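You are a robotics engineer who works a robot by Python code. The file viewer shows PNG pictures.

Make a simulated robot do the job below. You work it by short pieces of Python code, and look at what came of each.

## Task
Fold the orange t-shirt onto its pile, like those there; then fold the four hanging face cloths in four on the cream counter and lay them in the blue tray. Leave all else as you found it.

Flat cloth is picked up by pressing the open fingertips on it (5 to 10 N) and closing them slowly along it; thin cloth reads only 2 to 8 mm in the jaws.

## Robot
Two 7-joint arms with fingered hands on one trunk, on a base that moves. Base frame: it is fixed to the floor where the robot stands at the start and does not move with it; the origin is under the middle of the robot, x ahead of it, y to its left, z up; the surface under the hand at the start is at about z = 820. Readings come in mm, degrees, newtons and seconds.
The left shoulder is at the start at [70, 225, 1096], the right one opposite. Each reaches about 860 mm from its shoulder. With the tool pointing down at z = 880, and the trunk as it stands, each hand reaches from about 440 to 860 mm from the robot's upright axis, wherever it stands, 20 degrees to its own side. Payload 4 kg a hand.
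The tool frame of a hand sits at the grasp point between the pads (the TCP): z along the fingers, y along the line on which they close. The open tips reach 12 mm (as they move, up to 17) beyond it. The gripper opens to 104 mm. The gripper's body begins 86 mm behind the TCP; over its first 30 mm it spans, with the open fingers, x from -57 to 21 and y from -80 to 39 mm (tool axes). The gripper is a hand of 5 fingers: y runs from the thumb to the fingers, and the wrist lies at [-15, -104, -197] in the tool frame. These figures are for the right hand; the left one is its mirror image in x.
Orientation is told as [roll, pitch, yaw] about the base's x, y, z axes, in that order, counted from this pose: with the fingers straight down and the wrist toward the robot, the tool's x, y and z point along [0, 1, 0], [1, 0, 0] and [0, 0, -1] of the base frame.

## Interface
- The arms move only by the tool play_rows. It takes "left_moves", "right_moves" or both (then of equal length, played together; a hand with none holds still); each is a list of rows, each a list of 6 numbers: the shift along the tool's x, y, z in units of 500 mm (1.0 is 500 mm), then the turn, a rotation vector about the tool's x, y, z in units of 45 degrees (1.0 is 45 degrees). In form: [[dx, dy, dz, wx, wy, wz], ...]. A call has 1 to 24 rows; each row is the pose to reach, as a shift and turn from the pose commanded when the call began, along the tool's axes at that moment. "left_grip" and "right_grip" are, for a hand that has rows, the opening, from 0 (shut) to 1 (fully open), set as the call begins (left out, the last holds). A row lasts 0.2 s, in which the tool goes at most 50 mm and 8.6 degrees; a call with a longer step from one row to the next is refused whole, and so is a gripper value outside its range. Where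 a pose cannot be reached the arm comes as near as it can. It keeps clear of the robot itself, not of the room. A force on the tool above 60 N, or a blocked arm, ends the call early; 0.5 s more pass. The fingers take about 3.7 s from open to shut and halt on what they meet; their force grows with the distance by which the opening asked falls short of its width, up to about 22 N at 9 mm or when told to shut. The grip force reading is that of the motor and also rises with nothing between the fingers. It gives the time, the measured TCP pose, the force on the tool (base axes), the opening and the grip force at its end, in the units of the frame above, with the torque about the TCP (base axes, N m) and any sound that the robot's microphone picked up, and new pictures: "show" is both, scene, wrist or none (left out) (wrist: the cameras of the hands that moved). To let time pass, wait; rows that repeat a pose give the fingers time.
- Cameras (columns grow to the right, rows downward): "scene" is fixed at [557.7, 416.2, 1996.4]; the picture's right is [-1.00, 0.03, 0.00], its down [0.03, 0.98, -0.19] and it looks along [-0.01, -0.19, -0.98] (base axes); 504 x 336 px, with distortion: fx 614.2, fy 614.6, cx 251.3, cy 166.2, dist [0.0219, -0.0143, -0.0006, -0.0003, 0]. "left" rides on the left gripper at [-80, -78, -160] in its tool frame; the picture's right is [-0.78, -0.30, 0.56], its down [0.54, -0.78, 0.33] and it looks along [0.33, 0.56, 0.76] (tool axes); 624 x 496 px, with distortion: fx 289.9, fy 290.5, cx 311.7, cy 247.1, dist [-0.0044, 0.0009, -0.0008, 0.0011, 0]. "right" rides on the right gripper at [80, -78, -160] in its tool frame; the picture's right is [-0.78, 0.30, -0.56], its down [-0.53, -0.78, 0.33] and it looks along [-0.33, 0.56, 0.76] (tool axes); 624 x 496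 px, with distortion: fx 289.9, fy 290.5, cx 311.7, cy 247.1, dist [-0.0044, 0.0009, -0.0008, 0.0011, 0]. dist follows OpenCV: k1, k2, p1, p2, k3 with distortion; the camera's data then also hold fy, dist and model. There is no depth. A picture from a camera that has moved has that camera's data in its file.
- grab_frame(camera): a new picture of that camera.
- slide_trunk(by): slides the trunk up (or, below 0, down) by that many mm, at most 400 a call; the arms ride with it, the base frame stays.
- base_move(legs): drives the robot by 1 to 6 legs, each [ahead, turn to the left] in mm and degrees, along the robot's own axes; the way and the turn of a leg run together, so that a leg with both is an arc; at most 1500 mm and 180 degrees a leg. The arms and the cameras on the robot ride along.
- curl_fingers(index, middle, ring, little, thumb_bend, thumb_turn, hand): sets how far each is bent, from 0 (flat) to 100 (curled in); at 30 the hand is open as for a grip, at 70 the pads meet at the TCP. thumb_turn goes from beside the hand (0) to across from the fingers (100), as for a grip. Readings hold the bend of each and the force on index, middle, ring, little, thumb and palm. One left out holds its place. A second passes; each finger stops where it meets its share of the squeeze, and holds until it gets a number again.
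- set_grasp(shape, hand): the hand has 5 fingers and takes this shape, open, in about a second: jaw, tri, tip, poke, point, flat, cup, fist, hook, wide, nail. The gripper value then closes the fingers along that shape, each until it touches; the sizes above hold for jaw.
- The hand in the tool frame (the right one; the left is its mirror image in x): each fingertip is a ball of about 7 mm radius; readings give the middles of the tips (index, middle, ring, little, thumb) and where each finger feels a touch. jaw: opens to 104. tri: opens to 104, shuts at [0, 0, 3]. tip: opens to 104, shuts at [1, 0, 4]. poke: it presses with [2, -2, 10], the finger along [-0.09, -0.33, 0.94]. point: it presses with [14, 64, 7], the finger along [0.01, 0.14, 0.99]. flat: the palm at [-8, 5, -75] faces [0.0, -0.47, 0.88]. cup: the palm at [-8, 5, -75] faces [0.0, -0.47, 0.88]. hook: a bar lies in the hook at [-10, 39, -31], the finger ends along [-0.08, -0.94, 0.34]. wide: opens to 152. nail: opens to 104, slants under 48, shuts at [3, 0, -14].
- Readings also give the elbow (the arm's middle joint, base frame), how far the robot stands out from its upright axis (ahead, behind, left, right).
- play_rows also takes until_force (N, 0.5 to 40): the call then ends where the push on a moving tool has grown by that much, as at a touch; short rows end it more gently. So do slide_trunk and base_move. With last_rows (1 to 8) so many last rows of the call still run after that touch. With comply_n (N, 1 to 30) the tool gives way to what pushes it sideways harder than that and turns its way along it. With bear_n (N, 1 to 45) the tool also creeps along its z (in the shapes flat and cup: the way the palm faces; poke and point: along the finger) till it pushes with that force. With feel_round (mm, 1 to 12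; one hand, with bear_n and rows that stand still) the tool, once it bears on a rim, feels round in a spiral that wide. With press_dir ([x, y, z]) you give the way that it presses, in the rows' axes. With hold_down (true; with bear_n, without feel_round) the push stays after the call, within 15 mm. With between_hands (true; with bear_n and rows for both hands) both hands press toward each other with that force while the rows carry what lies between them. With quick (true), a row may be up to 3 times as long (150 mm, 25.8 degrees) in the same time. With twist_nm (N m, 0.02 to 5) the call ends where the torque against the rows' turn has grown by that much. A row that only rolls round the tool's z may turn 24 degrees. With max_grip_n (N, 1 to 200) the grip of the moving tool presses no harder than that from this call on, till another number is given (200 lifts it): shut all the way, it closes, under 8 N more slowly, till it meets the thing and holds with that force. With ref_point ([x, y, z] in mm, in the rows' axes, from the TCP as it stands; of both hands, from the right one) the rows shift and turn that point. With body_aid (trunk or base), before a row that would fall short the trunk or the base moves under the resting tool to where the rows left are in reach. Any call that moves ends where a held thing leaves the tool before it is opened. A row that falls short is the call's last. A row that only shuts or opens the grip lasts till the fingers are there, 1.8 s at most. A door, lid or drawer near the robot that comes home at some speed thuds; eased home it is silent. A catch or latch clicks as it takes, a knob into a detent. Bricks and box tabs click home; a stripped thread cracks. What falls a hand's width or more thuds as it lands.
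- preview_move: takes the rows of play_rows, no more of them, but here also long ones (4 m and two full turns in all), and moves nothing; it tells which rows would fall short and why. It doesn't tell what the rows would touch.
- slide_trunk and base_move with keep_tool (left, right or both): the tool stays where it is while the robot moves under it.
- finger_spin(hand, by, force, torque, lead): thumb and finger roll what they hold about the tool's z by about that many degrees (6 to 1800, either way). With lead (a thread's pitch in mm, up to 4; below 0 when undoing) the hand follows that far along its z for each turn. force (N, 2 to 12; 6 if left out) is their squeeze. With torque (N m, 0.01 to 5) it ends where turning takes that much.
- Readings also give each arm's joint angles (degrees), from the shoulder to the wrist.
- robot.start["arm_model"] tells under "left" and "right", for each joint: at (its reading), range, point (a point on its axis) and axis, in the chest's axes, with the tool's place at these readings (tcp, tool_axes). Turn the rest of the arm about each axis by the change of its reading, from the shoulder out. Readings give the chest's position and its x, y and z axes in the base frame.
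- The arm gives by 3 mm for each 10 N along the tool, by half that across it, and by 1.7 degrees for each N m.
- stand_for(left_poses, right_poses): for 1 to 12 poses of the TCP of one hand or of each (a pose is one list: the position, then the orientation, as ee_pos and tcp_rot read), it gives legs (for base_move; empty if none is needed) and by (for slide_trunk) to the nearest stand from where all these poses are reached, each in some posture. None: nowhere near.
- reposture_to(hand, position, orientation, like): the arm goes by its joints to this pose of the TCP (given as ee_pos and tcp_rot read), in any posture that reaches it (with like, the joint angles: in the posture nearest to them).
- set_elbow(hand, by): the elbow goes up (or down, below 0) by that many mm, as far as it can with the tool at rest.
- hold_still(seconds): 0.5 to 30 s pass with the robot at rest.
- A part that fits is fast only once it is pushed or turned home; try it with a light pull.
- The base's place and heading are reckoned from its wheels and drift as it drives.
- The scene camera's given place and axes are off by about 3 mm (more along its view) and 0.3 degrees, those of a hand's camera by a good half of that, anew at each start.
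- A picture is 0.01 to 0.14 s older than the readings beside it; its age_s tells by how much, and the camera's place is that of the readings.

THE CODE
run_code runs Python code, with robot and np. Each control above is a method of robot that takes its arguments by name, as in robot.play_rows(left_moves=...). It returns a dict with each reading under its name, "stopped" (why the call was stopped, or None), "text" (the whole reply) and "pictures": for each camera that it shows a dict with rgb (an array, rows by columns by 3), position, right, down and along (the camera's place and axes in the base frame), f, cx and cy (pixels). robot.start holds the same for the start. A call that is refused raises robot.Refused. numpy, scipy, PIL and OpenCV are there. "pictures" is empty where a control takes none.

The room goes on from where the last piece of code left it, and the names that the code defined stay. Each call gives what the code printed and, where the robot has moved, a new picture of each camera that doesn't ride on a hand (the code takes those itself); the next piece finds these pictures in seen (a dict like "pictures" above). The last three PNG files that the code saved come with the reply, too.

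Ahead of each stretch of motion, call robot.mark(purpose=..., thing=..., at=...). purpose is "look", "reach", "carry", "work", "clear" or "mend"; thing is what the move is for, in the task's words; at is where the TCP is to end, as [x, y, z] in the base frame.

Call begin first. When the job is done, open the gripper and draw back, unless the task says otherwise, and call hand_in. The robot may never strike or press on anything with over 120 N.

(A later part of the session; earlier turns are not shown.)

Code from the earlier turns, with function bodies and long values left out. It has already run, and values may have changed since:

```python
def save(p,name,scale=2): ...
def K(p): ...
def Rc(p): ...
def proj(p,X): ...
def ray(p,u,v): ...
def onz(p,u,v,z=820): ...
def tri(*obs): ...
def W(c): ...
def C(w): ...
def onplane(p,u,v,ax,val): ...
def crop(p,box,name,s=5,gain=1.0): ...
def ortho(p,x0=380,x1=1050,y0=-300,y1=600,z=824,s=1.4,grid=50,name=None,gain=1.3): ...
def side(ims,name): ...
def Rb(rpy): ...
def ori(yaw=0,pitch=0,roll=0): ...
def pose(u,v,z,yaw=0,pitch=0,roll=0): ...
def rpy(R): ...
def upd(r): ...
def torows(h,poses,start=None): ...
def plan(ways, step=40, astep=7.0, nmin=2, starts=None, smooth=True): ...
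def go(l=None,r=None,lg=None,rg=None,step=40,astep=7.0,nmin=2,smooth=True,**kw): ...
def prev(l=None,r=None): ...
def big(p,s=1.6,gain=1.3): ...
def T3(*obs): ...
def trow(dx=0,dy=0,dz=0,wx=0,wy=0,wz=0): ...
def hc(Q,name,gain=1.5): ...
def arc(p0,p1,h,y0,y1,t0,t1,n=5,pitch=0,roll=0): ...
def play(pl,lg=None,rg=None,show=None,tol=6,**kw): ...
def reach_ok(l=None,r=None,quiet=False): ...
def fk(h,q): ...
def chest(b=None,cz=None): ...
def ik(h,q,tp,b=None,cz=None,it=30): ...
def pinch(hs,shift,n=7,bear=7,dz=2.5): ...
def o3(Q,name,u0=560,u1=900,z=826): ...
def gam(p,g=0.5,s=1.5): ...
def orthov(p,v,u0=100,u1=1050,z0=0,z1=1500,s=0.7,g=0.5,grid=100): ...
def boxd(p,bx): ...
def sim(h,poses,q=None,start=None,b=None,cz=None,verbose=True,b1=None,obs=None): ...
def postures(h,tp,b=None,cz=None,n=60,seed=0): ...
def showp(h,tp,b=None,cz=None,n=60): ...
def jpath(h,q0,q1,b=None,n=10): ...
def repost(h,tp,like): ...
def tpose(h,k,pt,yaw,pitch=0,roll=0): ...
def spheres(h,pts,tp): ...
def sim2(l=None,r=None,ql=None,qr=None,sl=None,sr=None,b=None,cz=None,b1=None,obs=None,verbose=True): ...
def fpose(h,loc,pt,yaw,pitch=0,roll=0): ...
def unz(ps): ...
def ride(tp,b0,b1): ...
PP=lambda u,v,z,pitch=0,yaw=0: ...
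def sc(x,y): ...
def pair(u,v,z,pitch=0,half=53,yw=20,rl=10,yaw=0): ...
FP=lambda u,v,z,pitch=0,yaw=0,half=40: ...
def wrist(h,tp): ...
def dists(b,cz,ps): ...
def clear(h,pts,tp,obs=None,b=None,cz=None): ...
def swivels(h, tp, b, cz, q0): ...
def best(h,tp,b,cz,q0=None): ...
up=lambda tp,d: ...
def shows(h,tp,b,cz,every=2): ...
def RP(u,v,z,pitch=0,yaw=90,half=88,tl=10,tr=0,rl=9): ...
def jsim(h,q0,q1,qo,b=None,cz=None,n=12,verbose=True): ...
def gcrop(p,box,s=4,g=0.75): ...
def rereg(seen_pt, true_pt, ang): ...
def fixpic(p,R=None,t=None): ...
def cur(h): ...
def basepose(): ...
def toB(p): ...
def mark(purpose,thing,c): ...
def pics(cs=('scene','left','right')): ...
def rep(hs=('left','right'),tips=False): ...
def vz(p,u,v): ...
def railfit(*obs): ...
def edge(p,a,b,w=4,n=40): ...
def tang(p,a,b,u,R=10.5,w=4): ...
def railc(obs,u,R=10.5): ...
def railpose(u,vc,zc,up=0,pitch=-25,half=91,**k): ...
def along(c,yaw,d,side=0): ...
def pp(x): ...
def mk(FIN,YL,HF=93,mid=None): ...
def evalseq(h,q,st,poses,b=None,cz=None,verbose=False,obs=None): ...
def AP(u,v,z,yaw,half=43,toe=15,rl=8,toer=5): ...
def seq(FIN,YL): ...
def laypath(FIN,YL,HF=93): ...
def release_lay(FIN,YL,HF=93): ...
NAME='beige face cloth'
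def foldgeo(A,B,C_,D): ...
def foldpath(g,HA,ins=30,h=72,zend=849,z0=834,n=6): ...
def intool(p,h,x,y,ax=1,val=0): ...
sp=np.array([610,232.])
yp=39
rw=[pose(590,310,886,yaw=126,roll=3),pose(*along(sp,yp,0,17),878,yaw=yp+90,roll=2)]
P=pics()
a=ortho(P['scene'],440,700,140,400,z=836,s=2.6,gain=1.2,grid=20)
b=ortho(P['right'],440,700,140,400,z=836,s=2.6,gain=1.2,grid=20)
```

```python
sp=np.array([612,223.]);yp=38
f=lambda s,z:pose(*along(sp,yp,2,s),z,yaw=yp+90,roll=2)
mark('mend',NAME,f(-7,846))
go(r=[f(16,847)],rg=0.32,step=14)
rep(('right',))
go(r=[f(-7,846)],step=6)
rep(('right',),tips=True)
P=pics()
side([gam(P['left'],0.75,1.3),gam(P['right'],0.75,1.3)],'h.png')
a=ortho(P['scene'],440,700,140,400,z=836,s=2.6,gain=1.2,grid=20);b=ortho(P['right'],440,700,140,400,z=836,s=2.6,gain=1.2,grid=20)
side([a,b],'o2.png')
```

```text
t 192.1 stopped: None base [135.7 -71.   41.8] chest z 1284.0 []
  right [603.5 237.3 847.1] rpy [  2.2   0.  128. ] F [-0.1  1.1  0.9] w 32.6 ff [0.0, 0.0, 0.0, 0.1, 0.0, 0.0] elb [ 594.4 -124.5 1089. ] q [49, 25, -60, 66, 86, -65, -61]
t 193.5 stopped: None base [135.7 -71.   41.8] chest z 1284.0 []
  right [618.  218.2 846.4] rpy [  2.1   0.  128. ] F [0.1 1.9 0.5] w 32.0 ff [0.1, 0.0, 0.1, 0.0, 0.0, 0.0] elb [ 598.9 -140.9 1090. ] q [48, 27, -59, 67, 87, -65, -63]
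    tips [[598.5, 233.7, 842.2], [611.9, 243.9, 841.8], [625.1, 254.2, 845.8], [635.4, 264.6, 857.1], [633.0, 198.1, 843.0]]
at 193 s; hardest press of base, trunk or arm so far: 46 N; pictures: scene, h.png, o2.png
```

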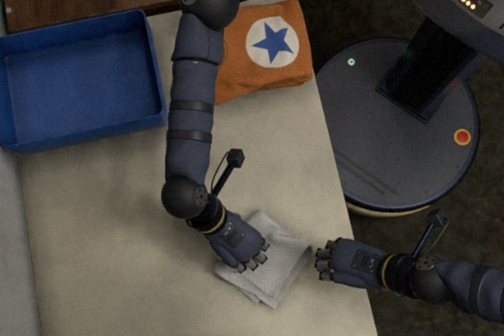

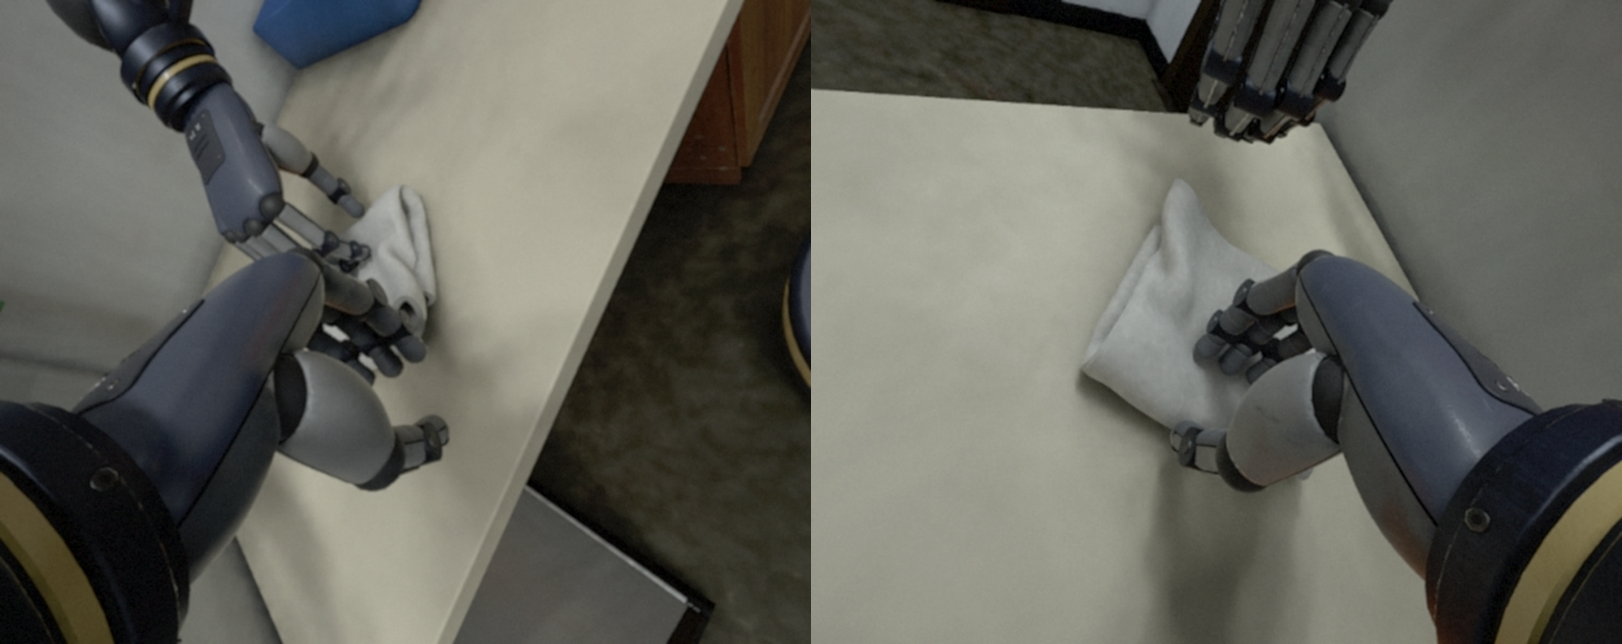

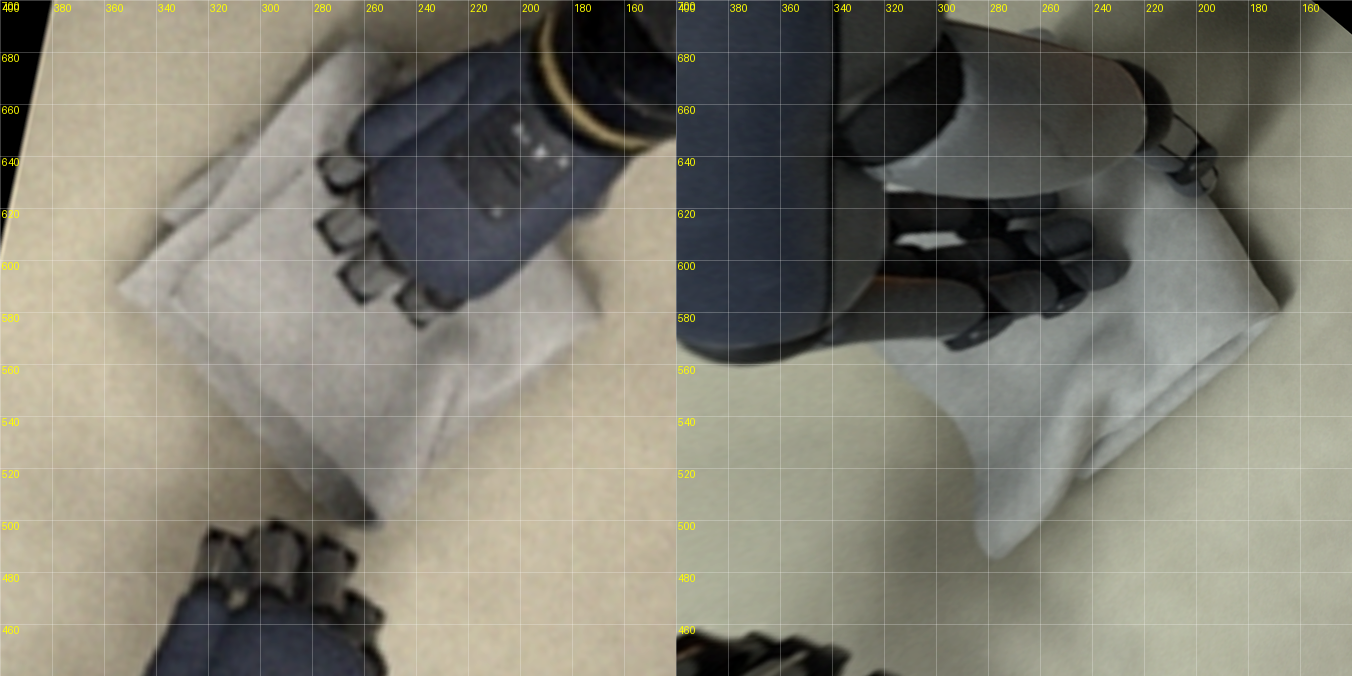

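```python
sp=np.array([631,205.]);yp=37
f=lambda s,z,pt=-17:pose(*along(sp,yp,1,s),z,yaw=yp+90,pitch=pt,roll=1)
rw=[f(14,860,-4),f(2,858,-15),f(0,838.5)]
sim('right',rw)
if reach_ok(None,rw):
    mark('reach',NAME,rw[-1])
    go(r=rw[:1],step=14)
    go(r=rw[1:],rg=0.24,step=12)
rep(('right',),tips=True)
P=pics()
a=gcrop(P['left'],(200,100,400,300),s=3.5,g=0.9);b=gcrop(P['right'],(170,130,410,390),s=3,g=0.8);side([a,b],'c.png')
```

```text
r [623. 217. 860.] err 0 q [46, 30, -56, 70, 90, -64, -64] elb [ 602. -155. 1089.] wr [ 709.  134. 1049.] near {}
  r [631. 207. 858.] err 0 q [42, 31, -49, 66, 101, -64, -78] elb [ 593. -173. 1075.] wr [ 737.   97. 1021.] near {}
  r [632. 206. 838.] err 0 q [40, 29, -48, 62, 103, -64, -83] elb [ 586. -169. 1067.] wr [741.  91. 996.] near {}
t 196.0 stopped: None base [135.7 -71.   41.8] chest z 1284.1 []
  right [632.2 206.2 839.7] rpy [  0.5 -17.1 127. ] F [-0.2  1.   0.2] w 25.8 ff [0.1, 0.0, 0.0, 0.1, 0.0, 0.0] elb [ 583.4 -168.2 1066. ] q [40, 29, -47, 61, 102, -65, -84]
    tips [[615.8, 217.7, 841.1], [628.8, 229.4, 841.7], [643.1, 238.4, 846.2], [655.4, 245.3, 857.3], [643.4, 191.4, 831.1]]
at 196 s; hardest press of base, trunk or arm so far: 46 N; pictures: scene, c.png
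```

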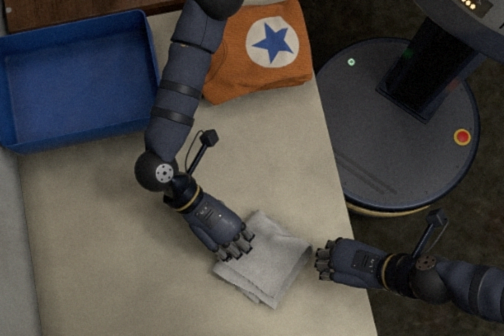

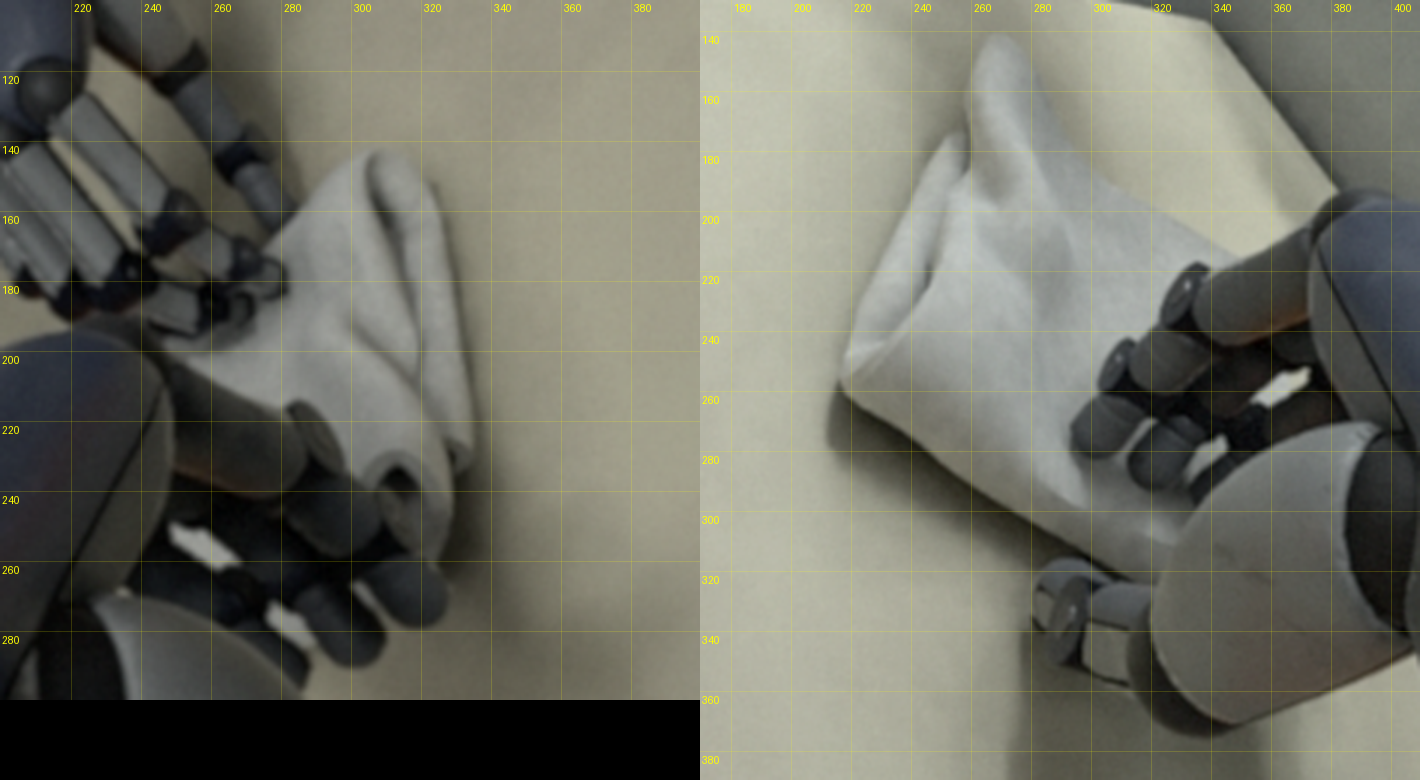

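```python
mark('work',NAME,f(9,836))
pl=[f(9*min(1,(i+1)/7),838.5-2.7*min(1,(i+1)/7)) for i in range(10)]
play({'right':pl},rg=0.0,max_grip_n=200)
rep(('right',),tips=True)
P=pics()
a=gcrop(P['left'],(200,100,400,300),s=3.5,g=0.9);b=gcrop(P['right'],(170,130,410,390),s=3,g=0.8);side([a,b],'c.png')
```

```text
t 198.1 stopped: None base [135.7 -71.   41.8] chest z 1284.0 []
  right [626.8 213.  839.6] rpy [  1.  -17.  126.7] F [ 2.  -1.8  8.1] w 0.0 ff [0.0, 0.1, 0.1, 0.0, 0.0, 0.0] elb [ 581.6 -162.6 1065. ] q [40, 28, -48, 61, 102, -64, -83]
    tips [[615.6, 216.5, 836.7], [630.8, 226.3, 836.7], [649.1, 230.6, 839.4], [662.6, 237.6, 851.9], [631.8, 207.3, 833.8]]
at 198 s; hardest press of base, trunk or arm so far: 46 N; pictures: scene, c.png
```

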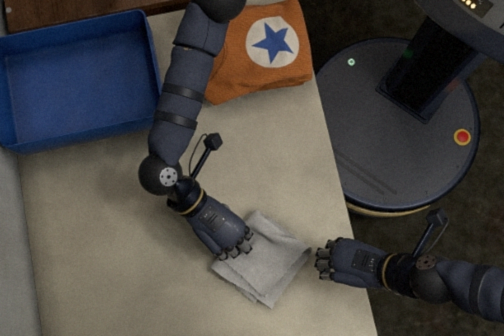

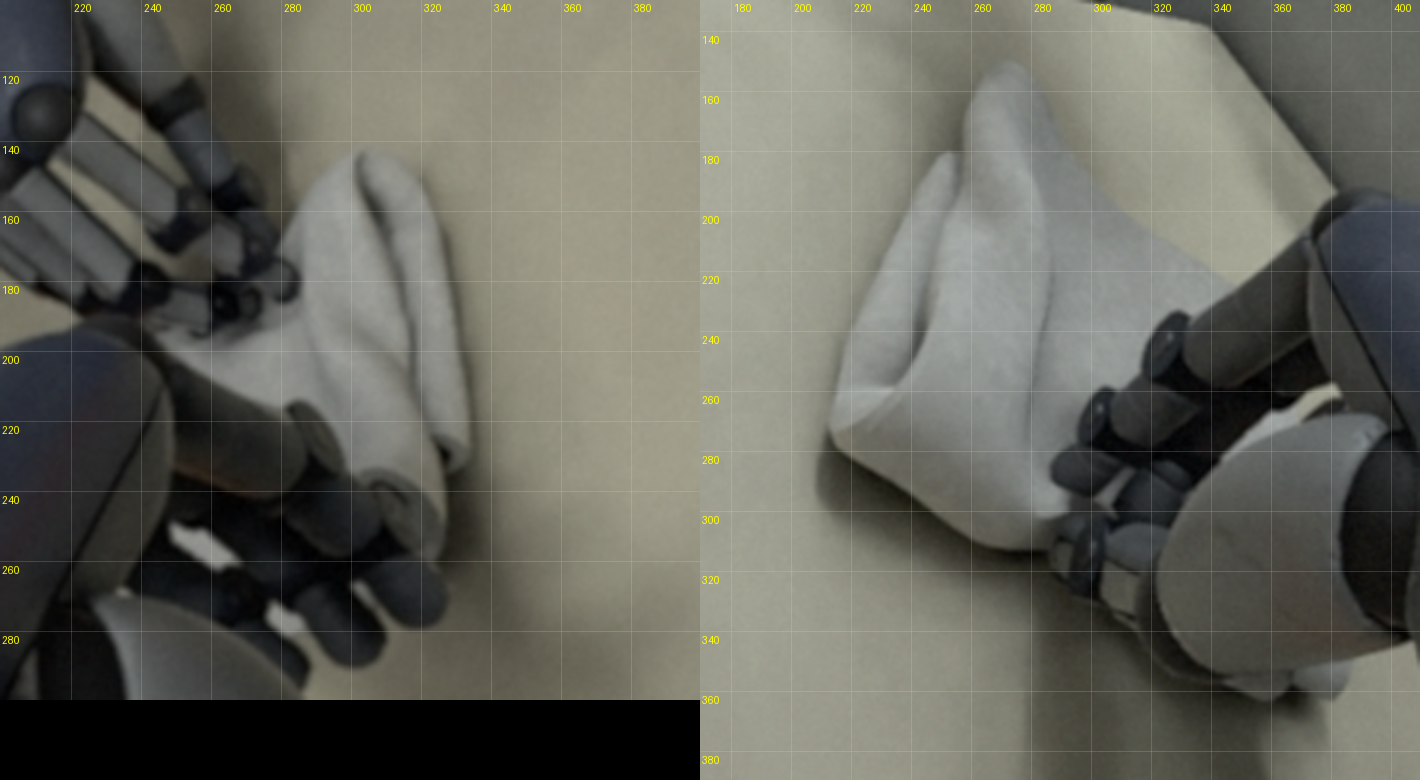

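```python
rw=[pose(612,232,885,yaw=125,pitch=-12),pose(622,222,950,yaw=115,pitch=-5),pose(660,170,1000,yaw=85,pitch=0)]
full=rw+[pose(780,20,1065,yaw=35,pitch=-5),pose(950,-135,1060,yaw=0,pitch=-20),pose(985,-135,945,yaw=0,pitch=-20),pose(885,-135,850,yaw=0,pitch=-25)]
sim('right',full)
if reach_ok(None,full):
    mark('carry',NAME,full[-1])
    go(r=rw,step=30)
rep(('right',),tips=True)
P=pics()
side([gam(P['left'],0.75,1.3),gam(P['right'],0.75,1.3)],'h.png')
side([ortho(P['scene'],680,1040,-280,20,z=824,s=2,gain=1.8,grid=20),ortho(P['scene'],680,1040,-280,20,z=916,s=2,gain=1.8,grid=20)],'o2.png')
```

```text
r [612. 232. 885.] err 0 q [44, 31, -52, 74, 94, -61, -65] elb [ 598. -167. 1081.] wr [ 706.  123. 1056.] near {}
  r [622. 222. 950.] err 0 q [50, 36, -54, 88, 83, -62, -39] elb [ 622. -184. 1114.] wr [ 687.  118. 1137.] near {}
  r [ 660.  170. 1000.] err 0 q [50, 47, -52, 104, 65, -64, 3] elb [ 633. -240. 1144.] wr [ 666.   64. 1197.] near {'fan': 28}
  r [ 780.   20. 1065.] err 0 q [43, 71, -41, 115, 49, -69, 47] elb [ 612. -359. 1206.] wr [ 689.  -62. 1252.] near {'fan': 11}
  r [ 950. -135. 1060.] err 0 q [34, 79, -39, 97, 27, -60, 72] elb [ 594. -395. 1230.] wr [ 784. -150. 1210.] near {'fan': -24}
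  r [ 985. -135.  945.] err 0 q [31, 67, -43, 79, 15, -47, 76] elb [ 600. -357. 1169.] wr [ 819. -150. 1094.] near {'fan': -30}
  r [ 885. -135.  850.] err 0 q [11, 65, -43, 91, -13, -54, 105] elb [ 565. -381. 1136.] wr [ 707. -150.  985.] near {'tray': -18, 'fan': -24}
t 200.8 stopped: None base [135.7 -71.   41.8] chest z 1284.1 []
  right [660.2 170.1 995.7] rpy [ 0.2  0.2 85.2] F [ 0.9  2.  -1.4] w 0.0 ff [0.0, 0.1, 0.0, 0.0, 0.0, 0.1] elb [ 631.8 -239.6 1144. ] q [50, 47, -53, 103, 65, -64, 2]
    tips [[653.8, 177.3, 990.9], [671.6, 177.0, 991.2], [688.5, 168.5, 995.7], [703.5, 168.6, 1008.5], [661.3, 161.4, 992.4]]
at 201 s; hardest press of base, trunk or arm so far: 46 N; pictures: scene, h.png, o2.png
```

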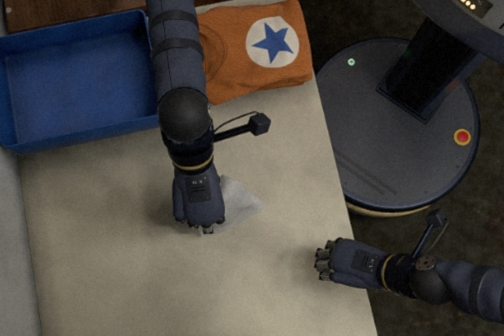

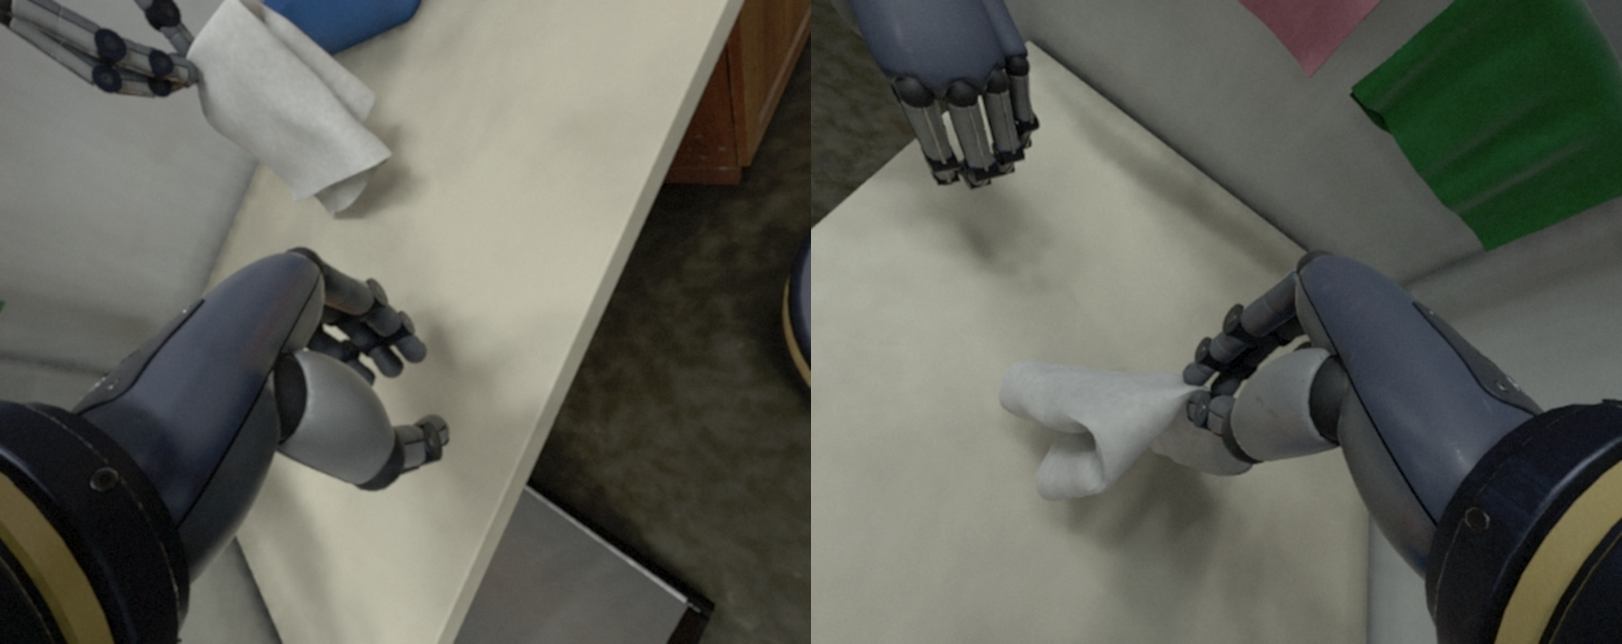

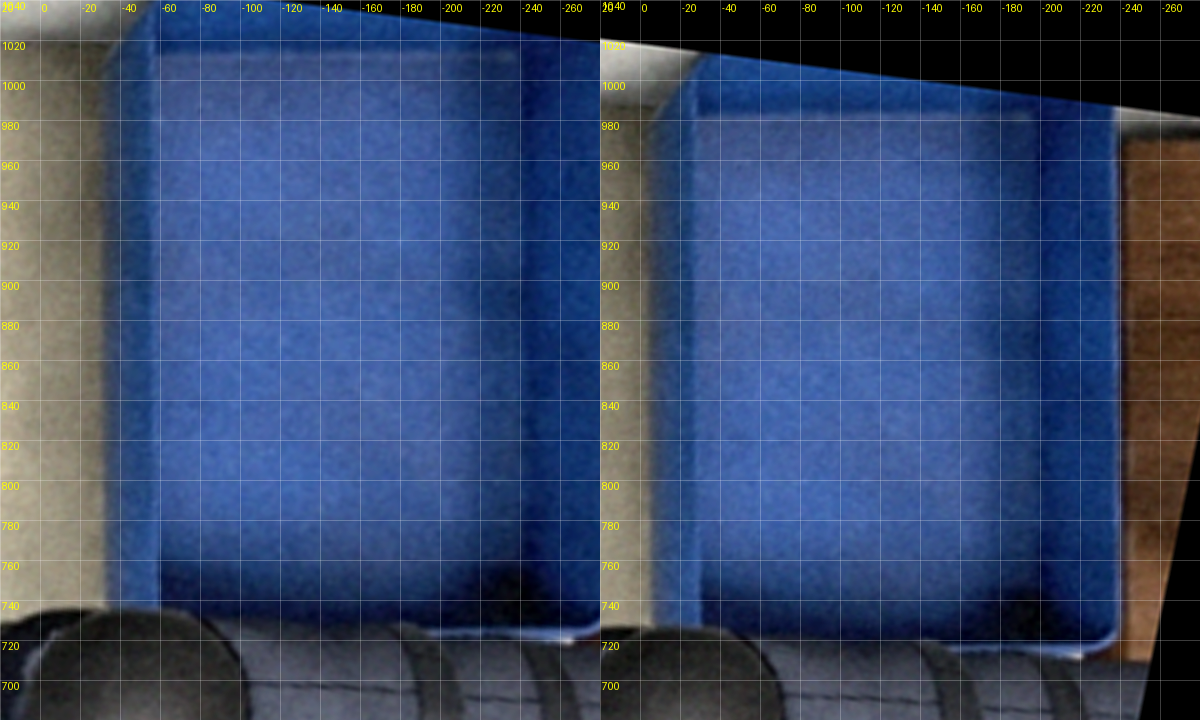

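```python
a=gcrop(P['left'],(120,0,320,180),s=3.6,g=0.9);b=gcrop(P['right'],(130,250,350,400),s=3.6,g=0.8);side([a,b],'c.png')
gcrop(P['scene'],(170,160,280,250),s=8,g=0.9).save('d.png')
```

```text
at 201 s; hardest press of base, trunk or arm so far: 46 N; pictures: c.png, d.png
```

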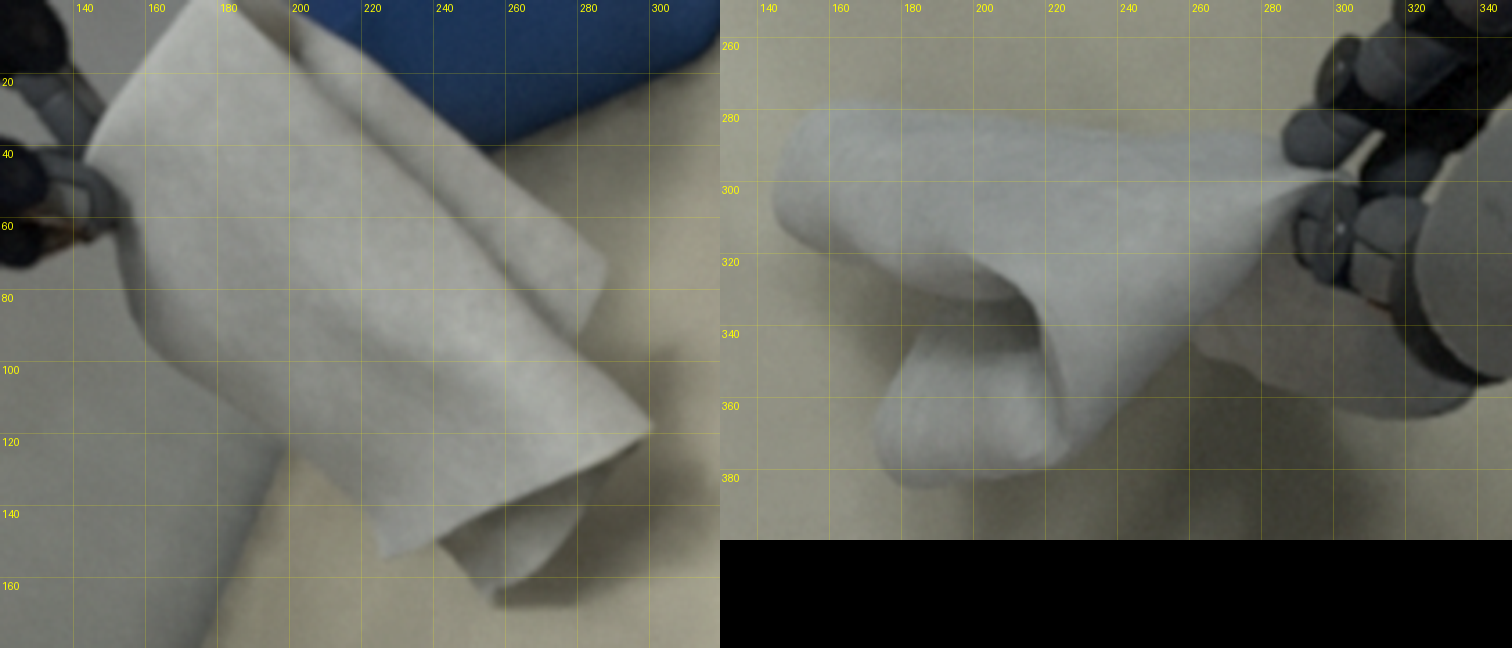

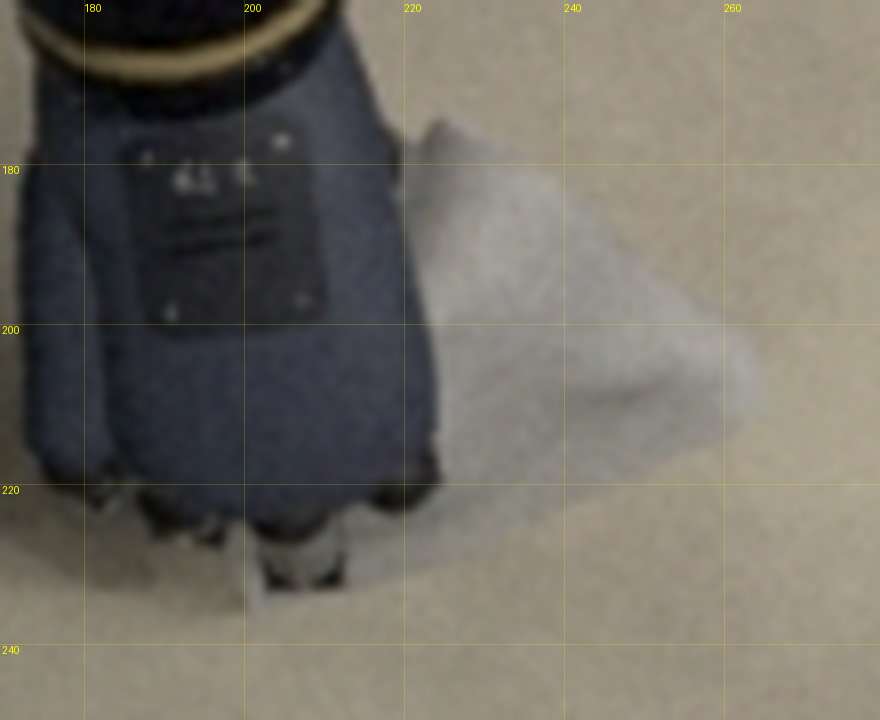

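```python
L,Rr,S_=P['left'],P['right'],P['scene']
print('TCP',cur('right')[0])
print('B',T3((L,301,118),(S_,265,207)),T3((L,301,118),(Rr,148,300)))
print('outer top far',T3((L,226,154),(S_,201,235)))
print('A',T3((L,288,73),(Rr,176,378)))
print('spine near',T3((Rr,226,374),(S_,225,175)))
for u in (660,680,700,720,740): X=onplane(L,256,165,0,u);print(u,np.round(X),np.round(proj(S_,W(X)[None])),np.round(proj(Rr,W(X)[None])))
for u in (680,700,720): X=onplane(L,160,95,0,u);print('spine far',u,np.round(X))
```

```text
TCP [660.2 170.1 995.7]
B (array([567.2, 168.5, 875.4]), [4.0, 4.0]) (array([575.7, 160.6, 869.8]), [0.1, 0.1])
outer top far (array([693.8, 203.7, 875. ]), [5.4, 5.4])
A (array([624.5, 110.5, 876.2]), [0.5, 0.5])
spine near (array([629.2, 116.7, 978.8]), [1.8, 1.8])
660 [660. 208. 849.] [[221. 237.]] [[244. 295.]]
680 [680. 204. 838.] [[210. 238.]] [[254. 307.]]
700 [700. 201. 828.] [[200. 239.]] [[264. 318.]]
720 [720. 197. 817.] [[190. 240.]] [[274. 327.]]
740 [740. 194. 807.] [[180. 241.]] [[282. 337.]]
spine far 680 [680. 193. 965.]
spine far 700 [700. 189. 962.]
spine far 720 [720. 185. 959.]
at 201 s; hardest press of base, trunk or arm so far: 46 N; pictures: none, as the robot has not moved
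```

```python
e=np.array([665,160.]);yp=32
f=lambda s,z,pt:pose(*along(e,yp,0,s),z,yaw=yp+88,pitch=pt)
rw=[f(110,1000,-3),f(108,950,-10),f(80,905,-16),f(45,872,-22),f(10,851,-26),f(0,848,-27)]
sim('right',rw)
if reach_ok(None,rw):
    mark('mend',NAME,rw[-1])
    go(r=rw,step=26)
rep(('right',))
P=pics()
side([gam(P['left'],0.75,1.3),gam(P['right'],0.75,1.3)],'h.png')
a=ortho(P['scene'],480,780,80,380,z=836,s=2.3,gain=1.2,grid=20);b=ortho(P['right'],480,780,80,380,z=836,s=2.3,gain=1.2,grid=20)
side([a,b],'o2.png')
```

```text
r [ 607.  253. 1000.] err 0 q [58, 31, -56, 85, 85, -69, -38] elb [ 630. -141. 1139.] wr [ 677.  161. 1192.] near {'fan': 33}
  r [608. 252. 950.] err 0 q [50, 32, -54, 82, 88, -61, -48] elb [ 615. -161. 1107.] wr [ 689.  140. 1126.] near {}
  r [623. 228. 905.] err 0 q [42, 34, -49, 78, 96, -57, -63] elb [ 600. -188. 1083.] wr [ 713.  101. 1066.] near {}
  r [641. 198. 872.] err 0 q [36, 35, -44, 71, 106, -59, -78] elb [ 586. -207. 1066.] wr [ 740.   58. 1016.] near {}
  r [660. 168. 851.] err 0 q [32, 35, -40, 65, 112, -63, -89] elb [ 578. -218. 1058.] wr [763.  20. 982.] near {'tray': 32}
  r [665. 160. 848.] err 0 q [32, 35, -38, 63, 114, -64, -92] elb [ 577. -221. 1058.] wr [769.   9. 976.] near {'tray': 26}
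t 206.9 stopped: None base [135.7 -71.   41.8] chest z 1284.0 []
  right [665.1 160.1 847.9] rpy [  0.  -26.9 119.9] F [-0.7  2.9 -0.9] w 0.0 ff [0.0, 0.0, 0.1, 0.1, 0.0, 0.0] elb [ 573.9 -219.3 1056. ] q [32, 35, -37, 62, 113, -65, -92]
at 207 s; hardest press of base, trunk or arm so far: 46 N; pictures: scene, h.png, o2.png
```

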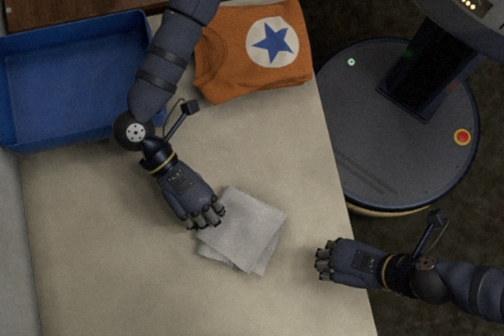

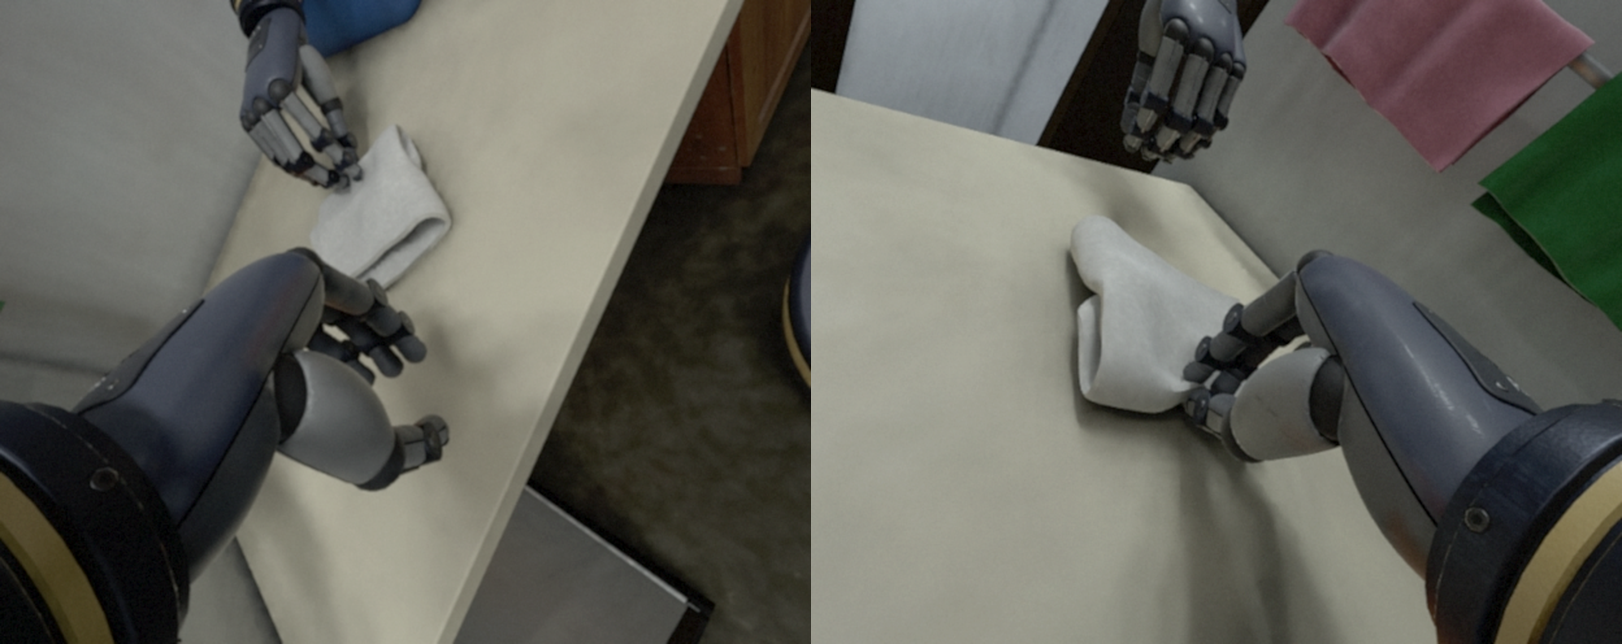

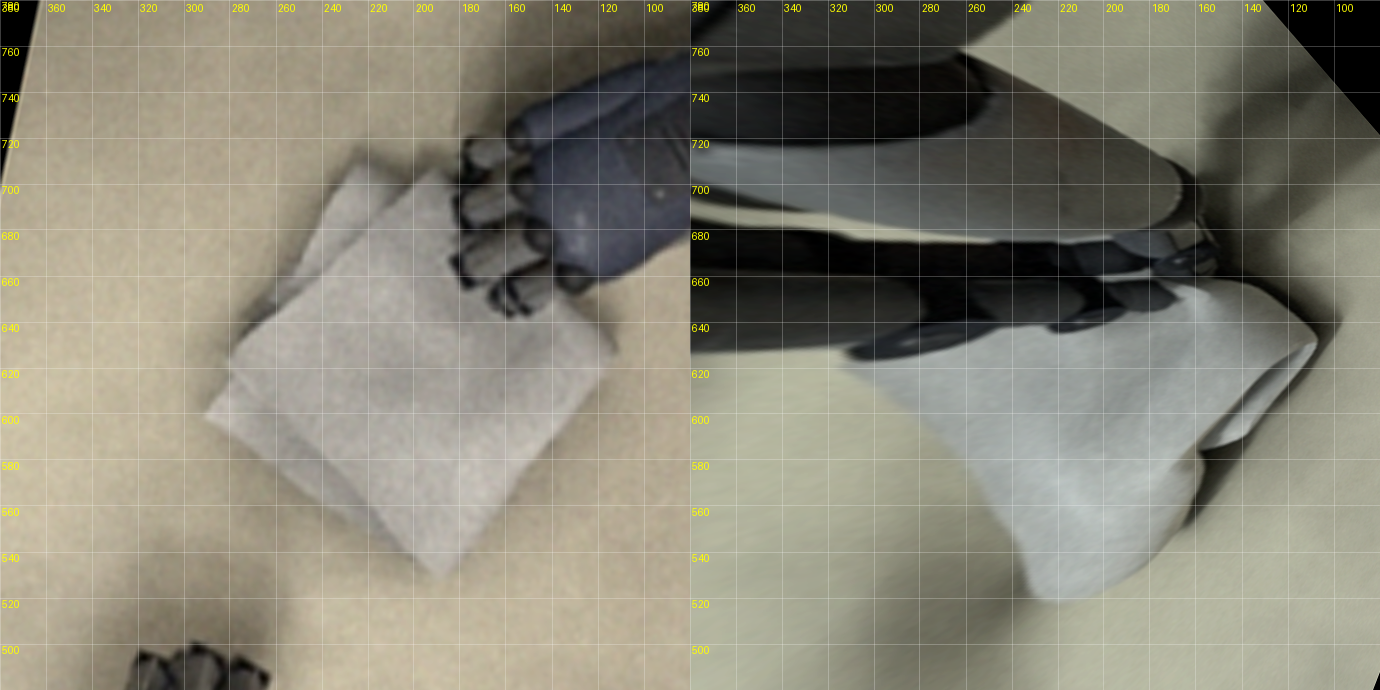

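```python
p,R=cur('right')
mark('mend',NAME,[560,195,885])
go(r=[(p+[0,0,5],R)],rg=0.22,nmin=5)
rw=[pose(668,155,885,yaw=121,pitch=-18),pose(615,180,900,yaw=128,pitch=0),pose(556,196,888,yaw=135,pitch=10)]
sim2(None,rw)
if reach_ok(None,rw): go(r=rw,step=32)
rep(('right',),tips=True)
P=pics()
side([gam(P['left'],0.75,1.3),gam(P['right'],0.75,1.3)],'h.png')
a=ortho(P['scene'],480,780,80,380,z=836,s=2.3,gain=1.2,grid=20);b=ortho(P['right'],480,780,80,380,z=836,s=2.3,gain=1.2,grid=20)
side([a,b],'o2.png')
```

```text
gap 180
    l [455. 300. 878.] err 0 q [99, 24, -145, 101, -17, -4, 99] elb [ 185.  437. 1316.] {}
    r [668. 155. 885.] err 0 q [37, 41, -44, 74, 106, -63, -77] elb [ 598. -234. 1084.] {}
gap 106
    l [455. 300. 878.] err 0 q [99, 24, -145, 101, -17, -4, 99] elb [ 185.  437. 1316.] {}
    r [615. 180. 900.] err 0 q [47, 38, -57, 85, 87, -67, -55] elb [ 617. -195. 1107.] {}
gap 35
    l [455. 300. 878.] err 0 q [99, 24, -145, 101, -17, -4, 99] elb [ 185.  437. 1316.] {}
    r [556. 196. 888.] err 0 q [51, 31, -65, 89, 76, -72, -45] elb [ 613. -152. 1105.] {}
t 210.8 stopped: None base [135.7 -71.   41.8] chest z 1284.2 []
  right [556.2 195.6 888.7] rpy [  0.2   9.9 135.2] F [1.3 1.3 0.7] w 23.8 ff [0.0, 0.0, 0.0, 0.0, 0.0, 0.1] elb [ 610.5 -152.8 1104. ] q [50, 31, -65, 89, 76, -72, -46]
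    tips [[539.4, 204.2, 882.0], [551.4, 216.2, 881.9], [562.6, 228.3, 885.8], [570.0, 240.8, 897.4], [570.2, 181.8, 889.0]]
at 211 s; hardest press of base, trunk or arm so far: 46 N; pictures: scene, h.png, o2.png
```

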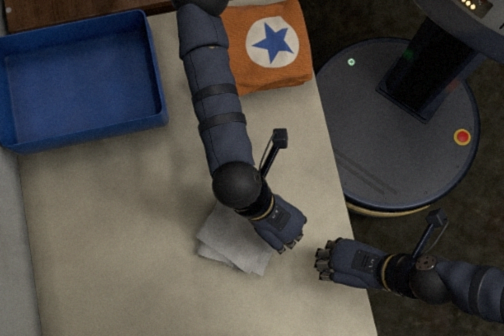

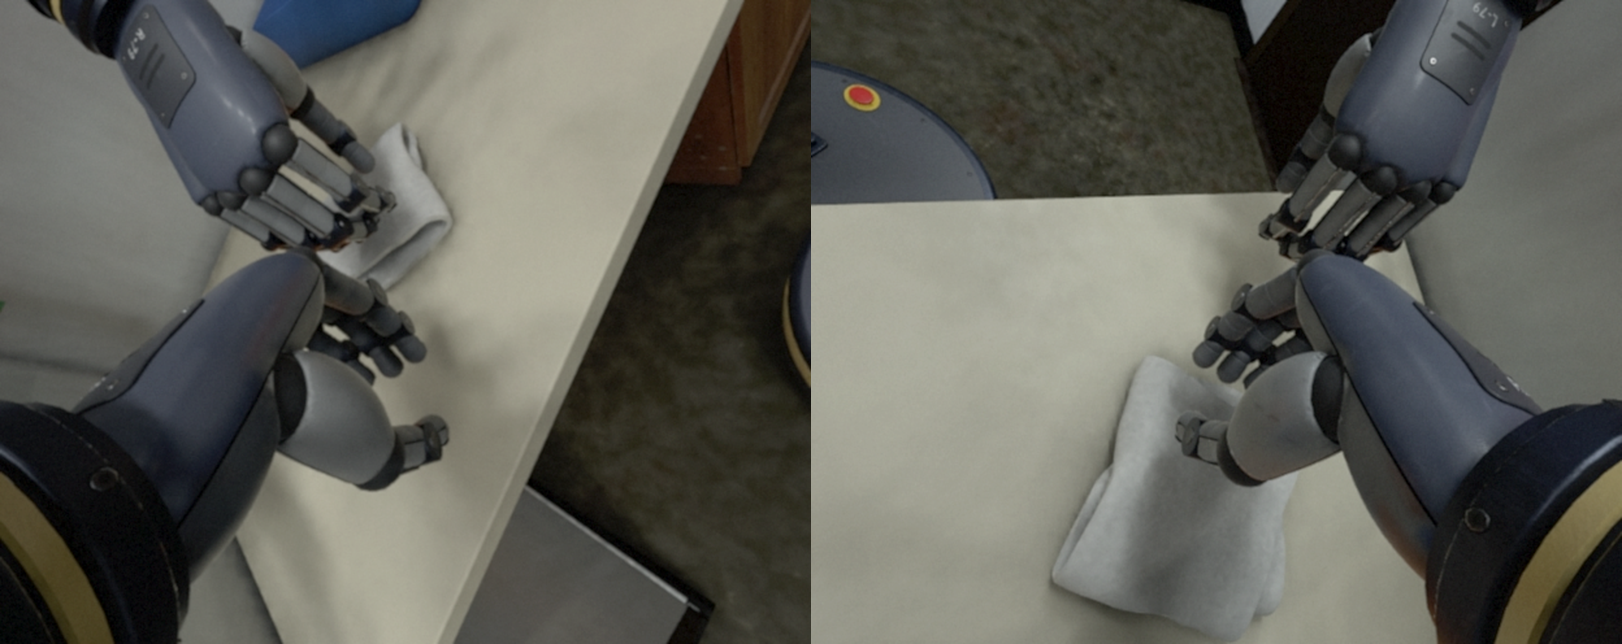

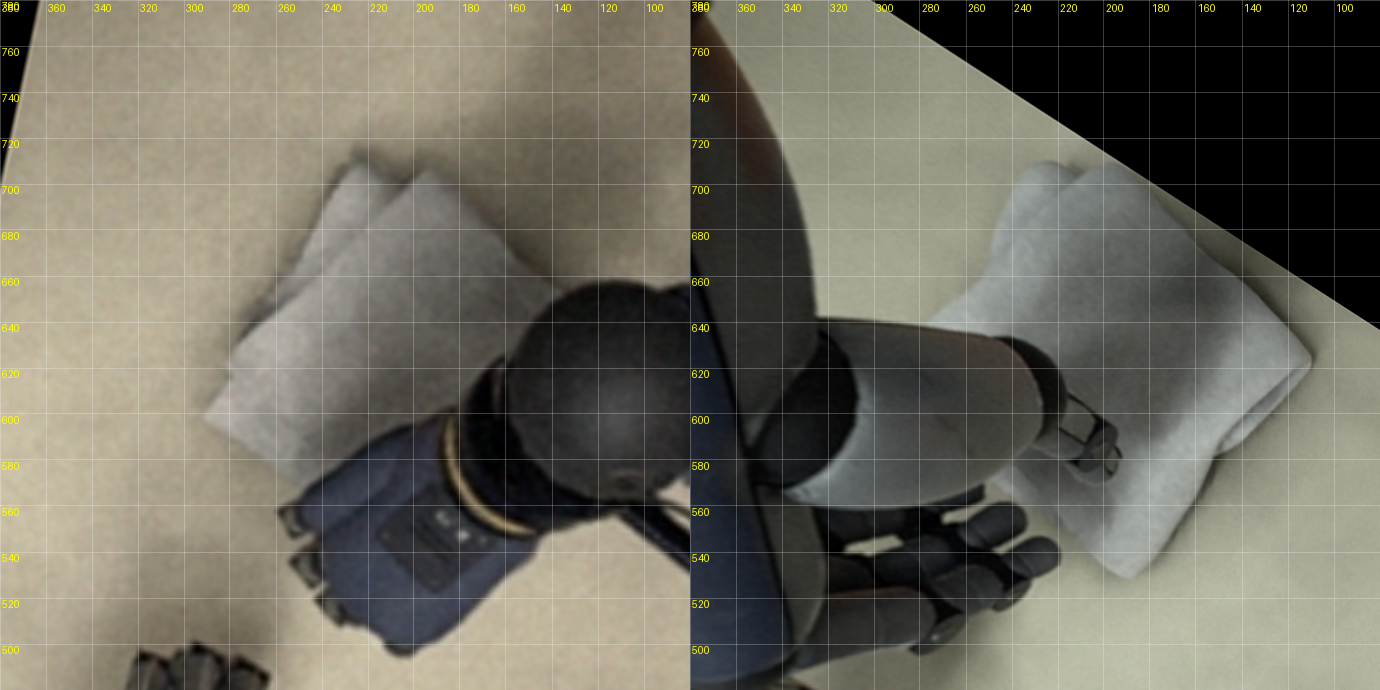

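```python
f=lambda s,z,pt=8:pose(*along((549,202),137,s),z,yaw=137,pitch=pt,roll=1)
mark('mend',NAME,f(0,836))
go(r=f(0,836.5),step=20)
rep(('right',),tips=True)
pl=[f(-11*min(1,(i+1)/7),836.5-1.5*min(1,(i+1)/7)) for i in range(10)]
play({'right':pl},rg=0.0)
rep(('right',),tips=True)
go(r=[f(-25,885,4),pose(590,175,930,yaw=130,pitch=0)],step=25)
rep(('right',))
P=pics()
side([gam(P['left'],0.75,1.3),gam(P['right'],0.75,1.3)],'h.png')
```

```text
t 212.0 stopped: None base [135.7 -71.   41.8] chest z 1284.2 []
  right [548.6 202.5 836.3] rpy [  1.    8.2 136.8] F [1.4 1.8 2.2] w 23.8 ff [0.1, 0.0, 0.1, 0.0, 0.0, 0.0] elb [ 594.1 -143.9 1083. ] q [47, 27, -66, 81, 76, -68, -53]
    tips [[531.3, 210.7, 830.2], [543.0, 223.0, 829.8], [554.0, 235.4, 833.5], [561.4, 247.9, 845.1], [562.9, 189.1, 836.0]]
t 214.4 stopped: None base [135.7 -71.   41.8] chest z 1284.2 []
  right [557.1 195.  835.9] rpy [  0.6   7.6 137.2] F [-0.8  2.6  2.7] w 0.0 ff [0.1, 0.0, 0.0, 0.0, 0.1, 0.0] elb [ 596.4 -151.6 1084. ] q [46, 29, -65, 81, 77, -67, -55]
    tips [[549.0, 192.1, 831.4], [563.8, 204.0, 831.6], [576.2, 215.9, 835.2], [584.5, 229.3, 847.2], [562.8, 188.6, 833.8]]
t 216.0 stopped: None base [135.7 -71.   41.8] chest z 1285.1 []
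  right [589.9 174.8 928.9] rpy [  0.4   0.2 129.9] F [-0.3  1.7 -1.4] w 0.0 ff [0.0, 0.1, 0.0, 0.1, 0.0, 0.0] elb [ 620.  -201.1 1116. ] q [48, 39, -57, 92, 87, -69, -50]
at 217 s; hardest press of base, trunk or arm so far: 46 N; pictures: scene, h.png
```

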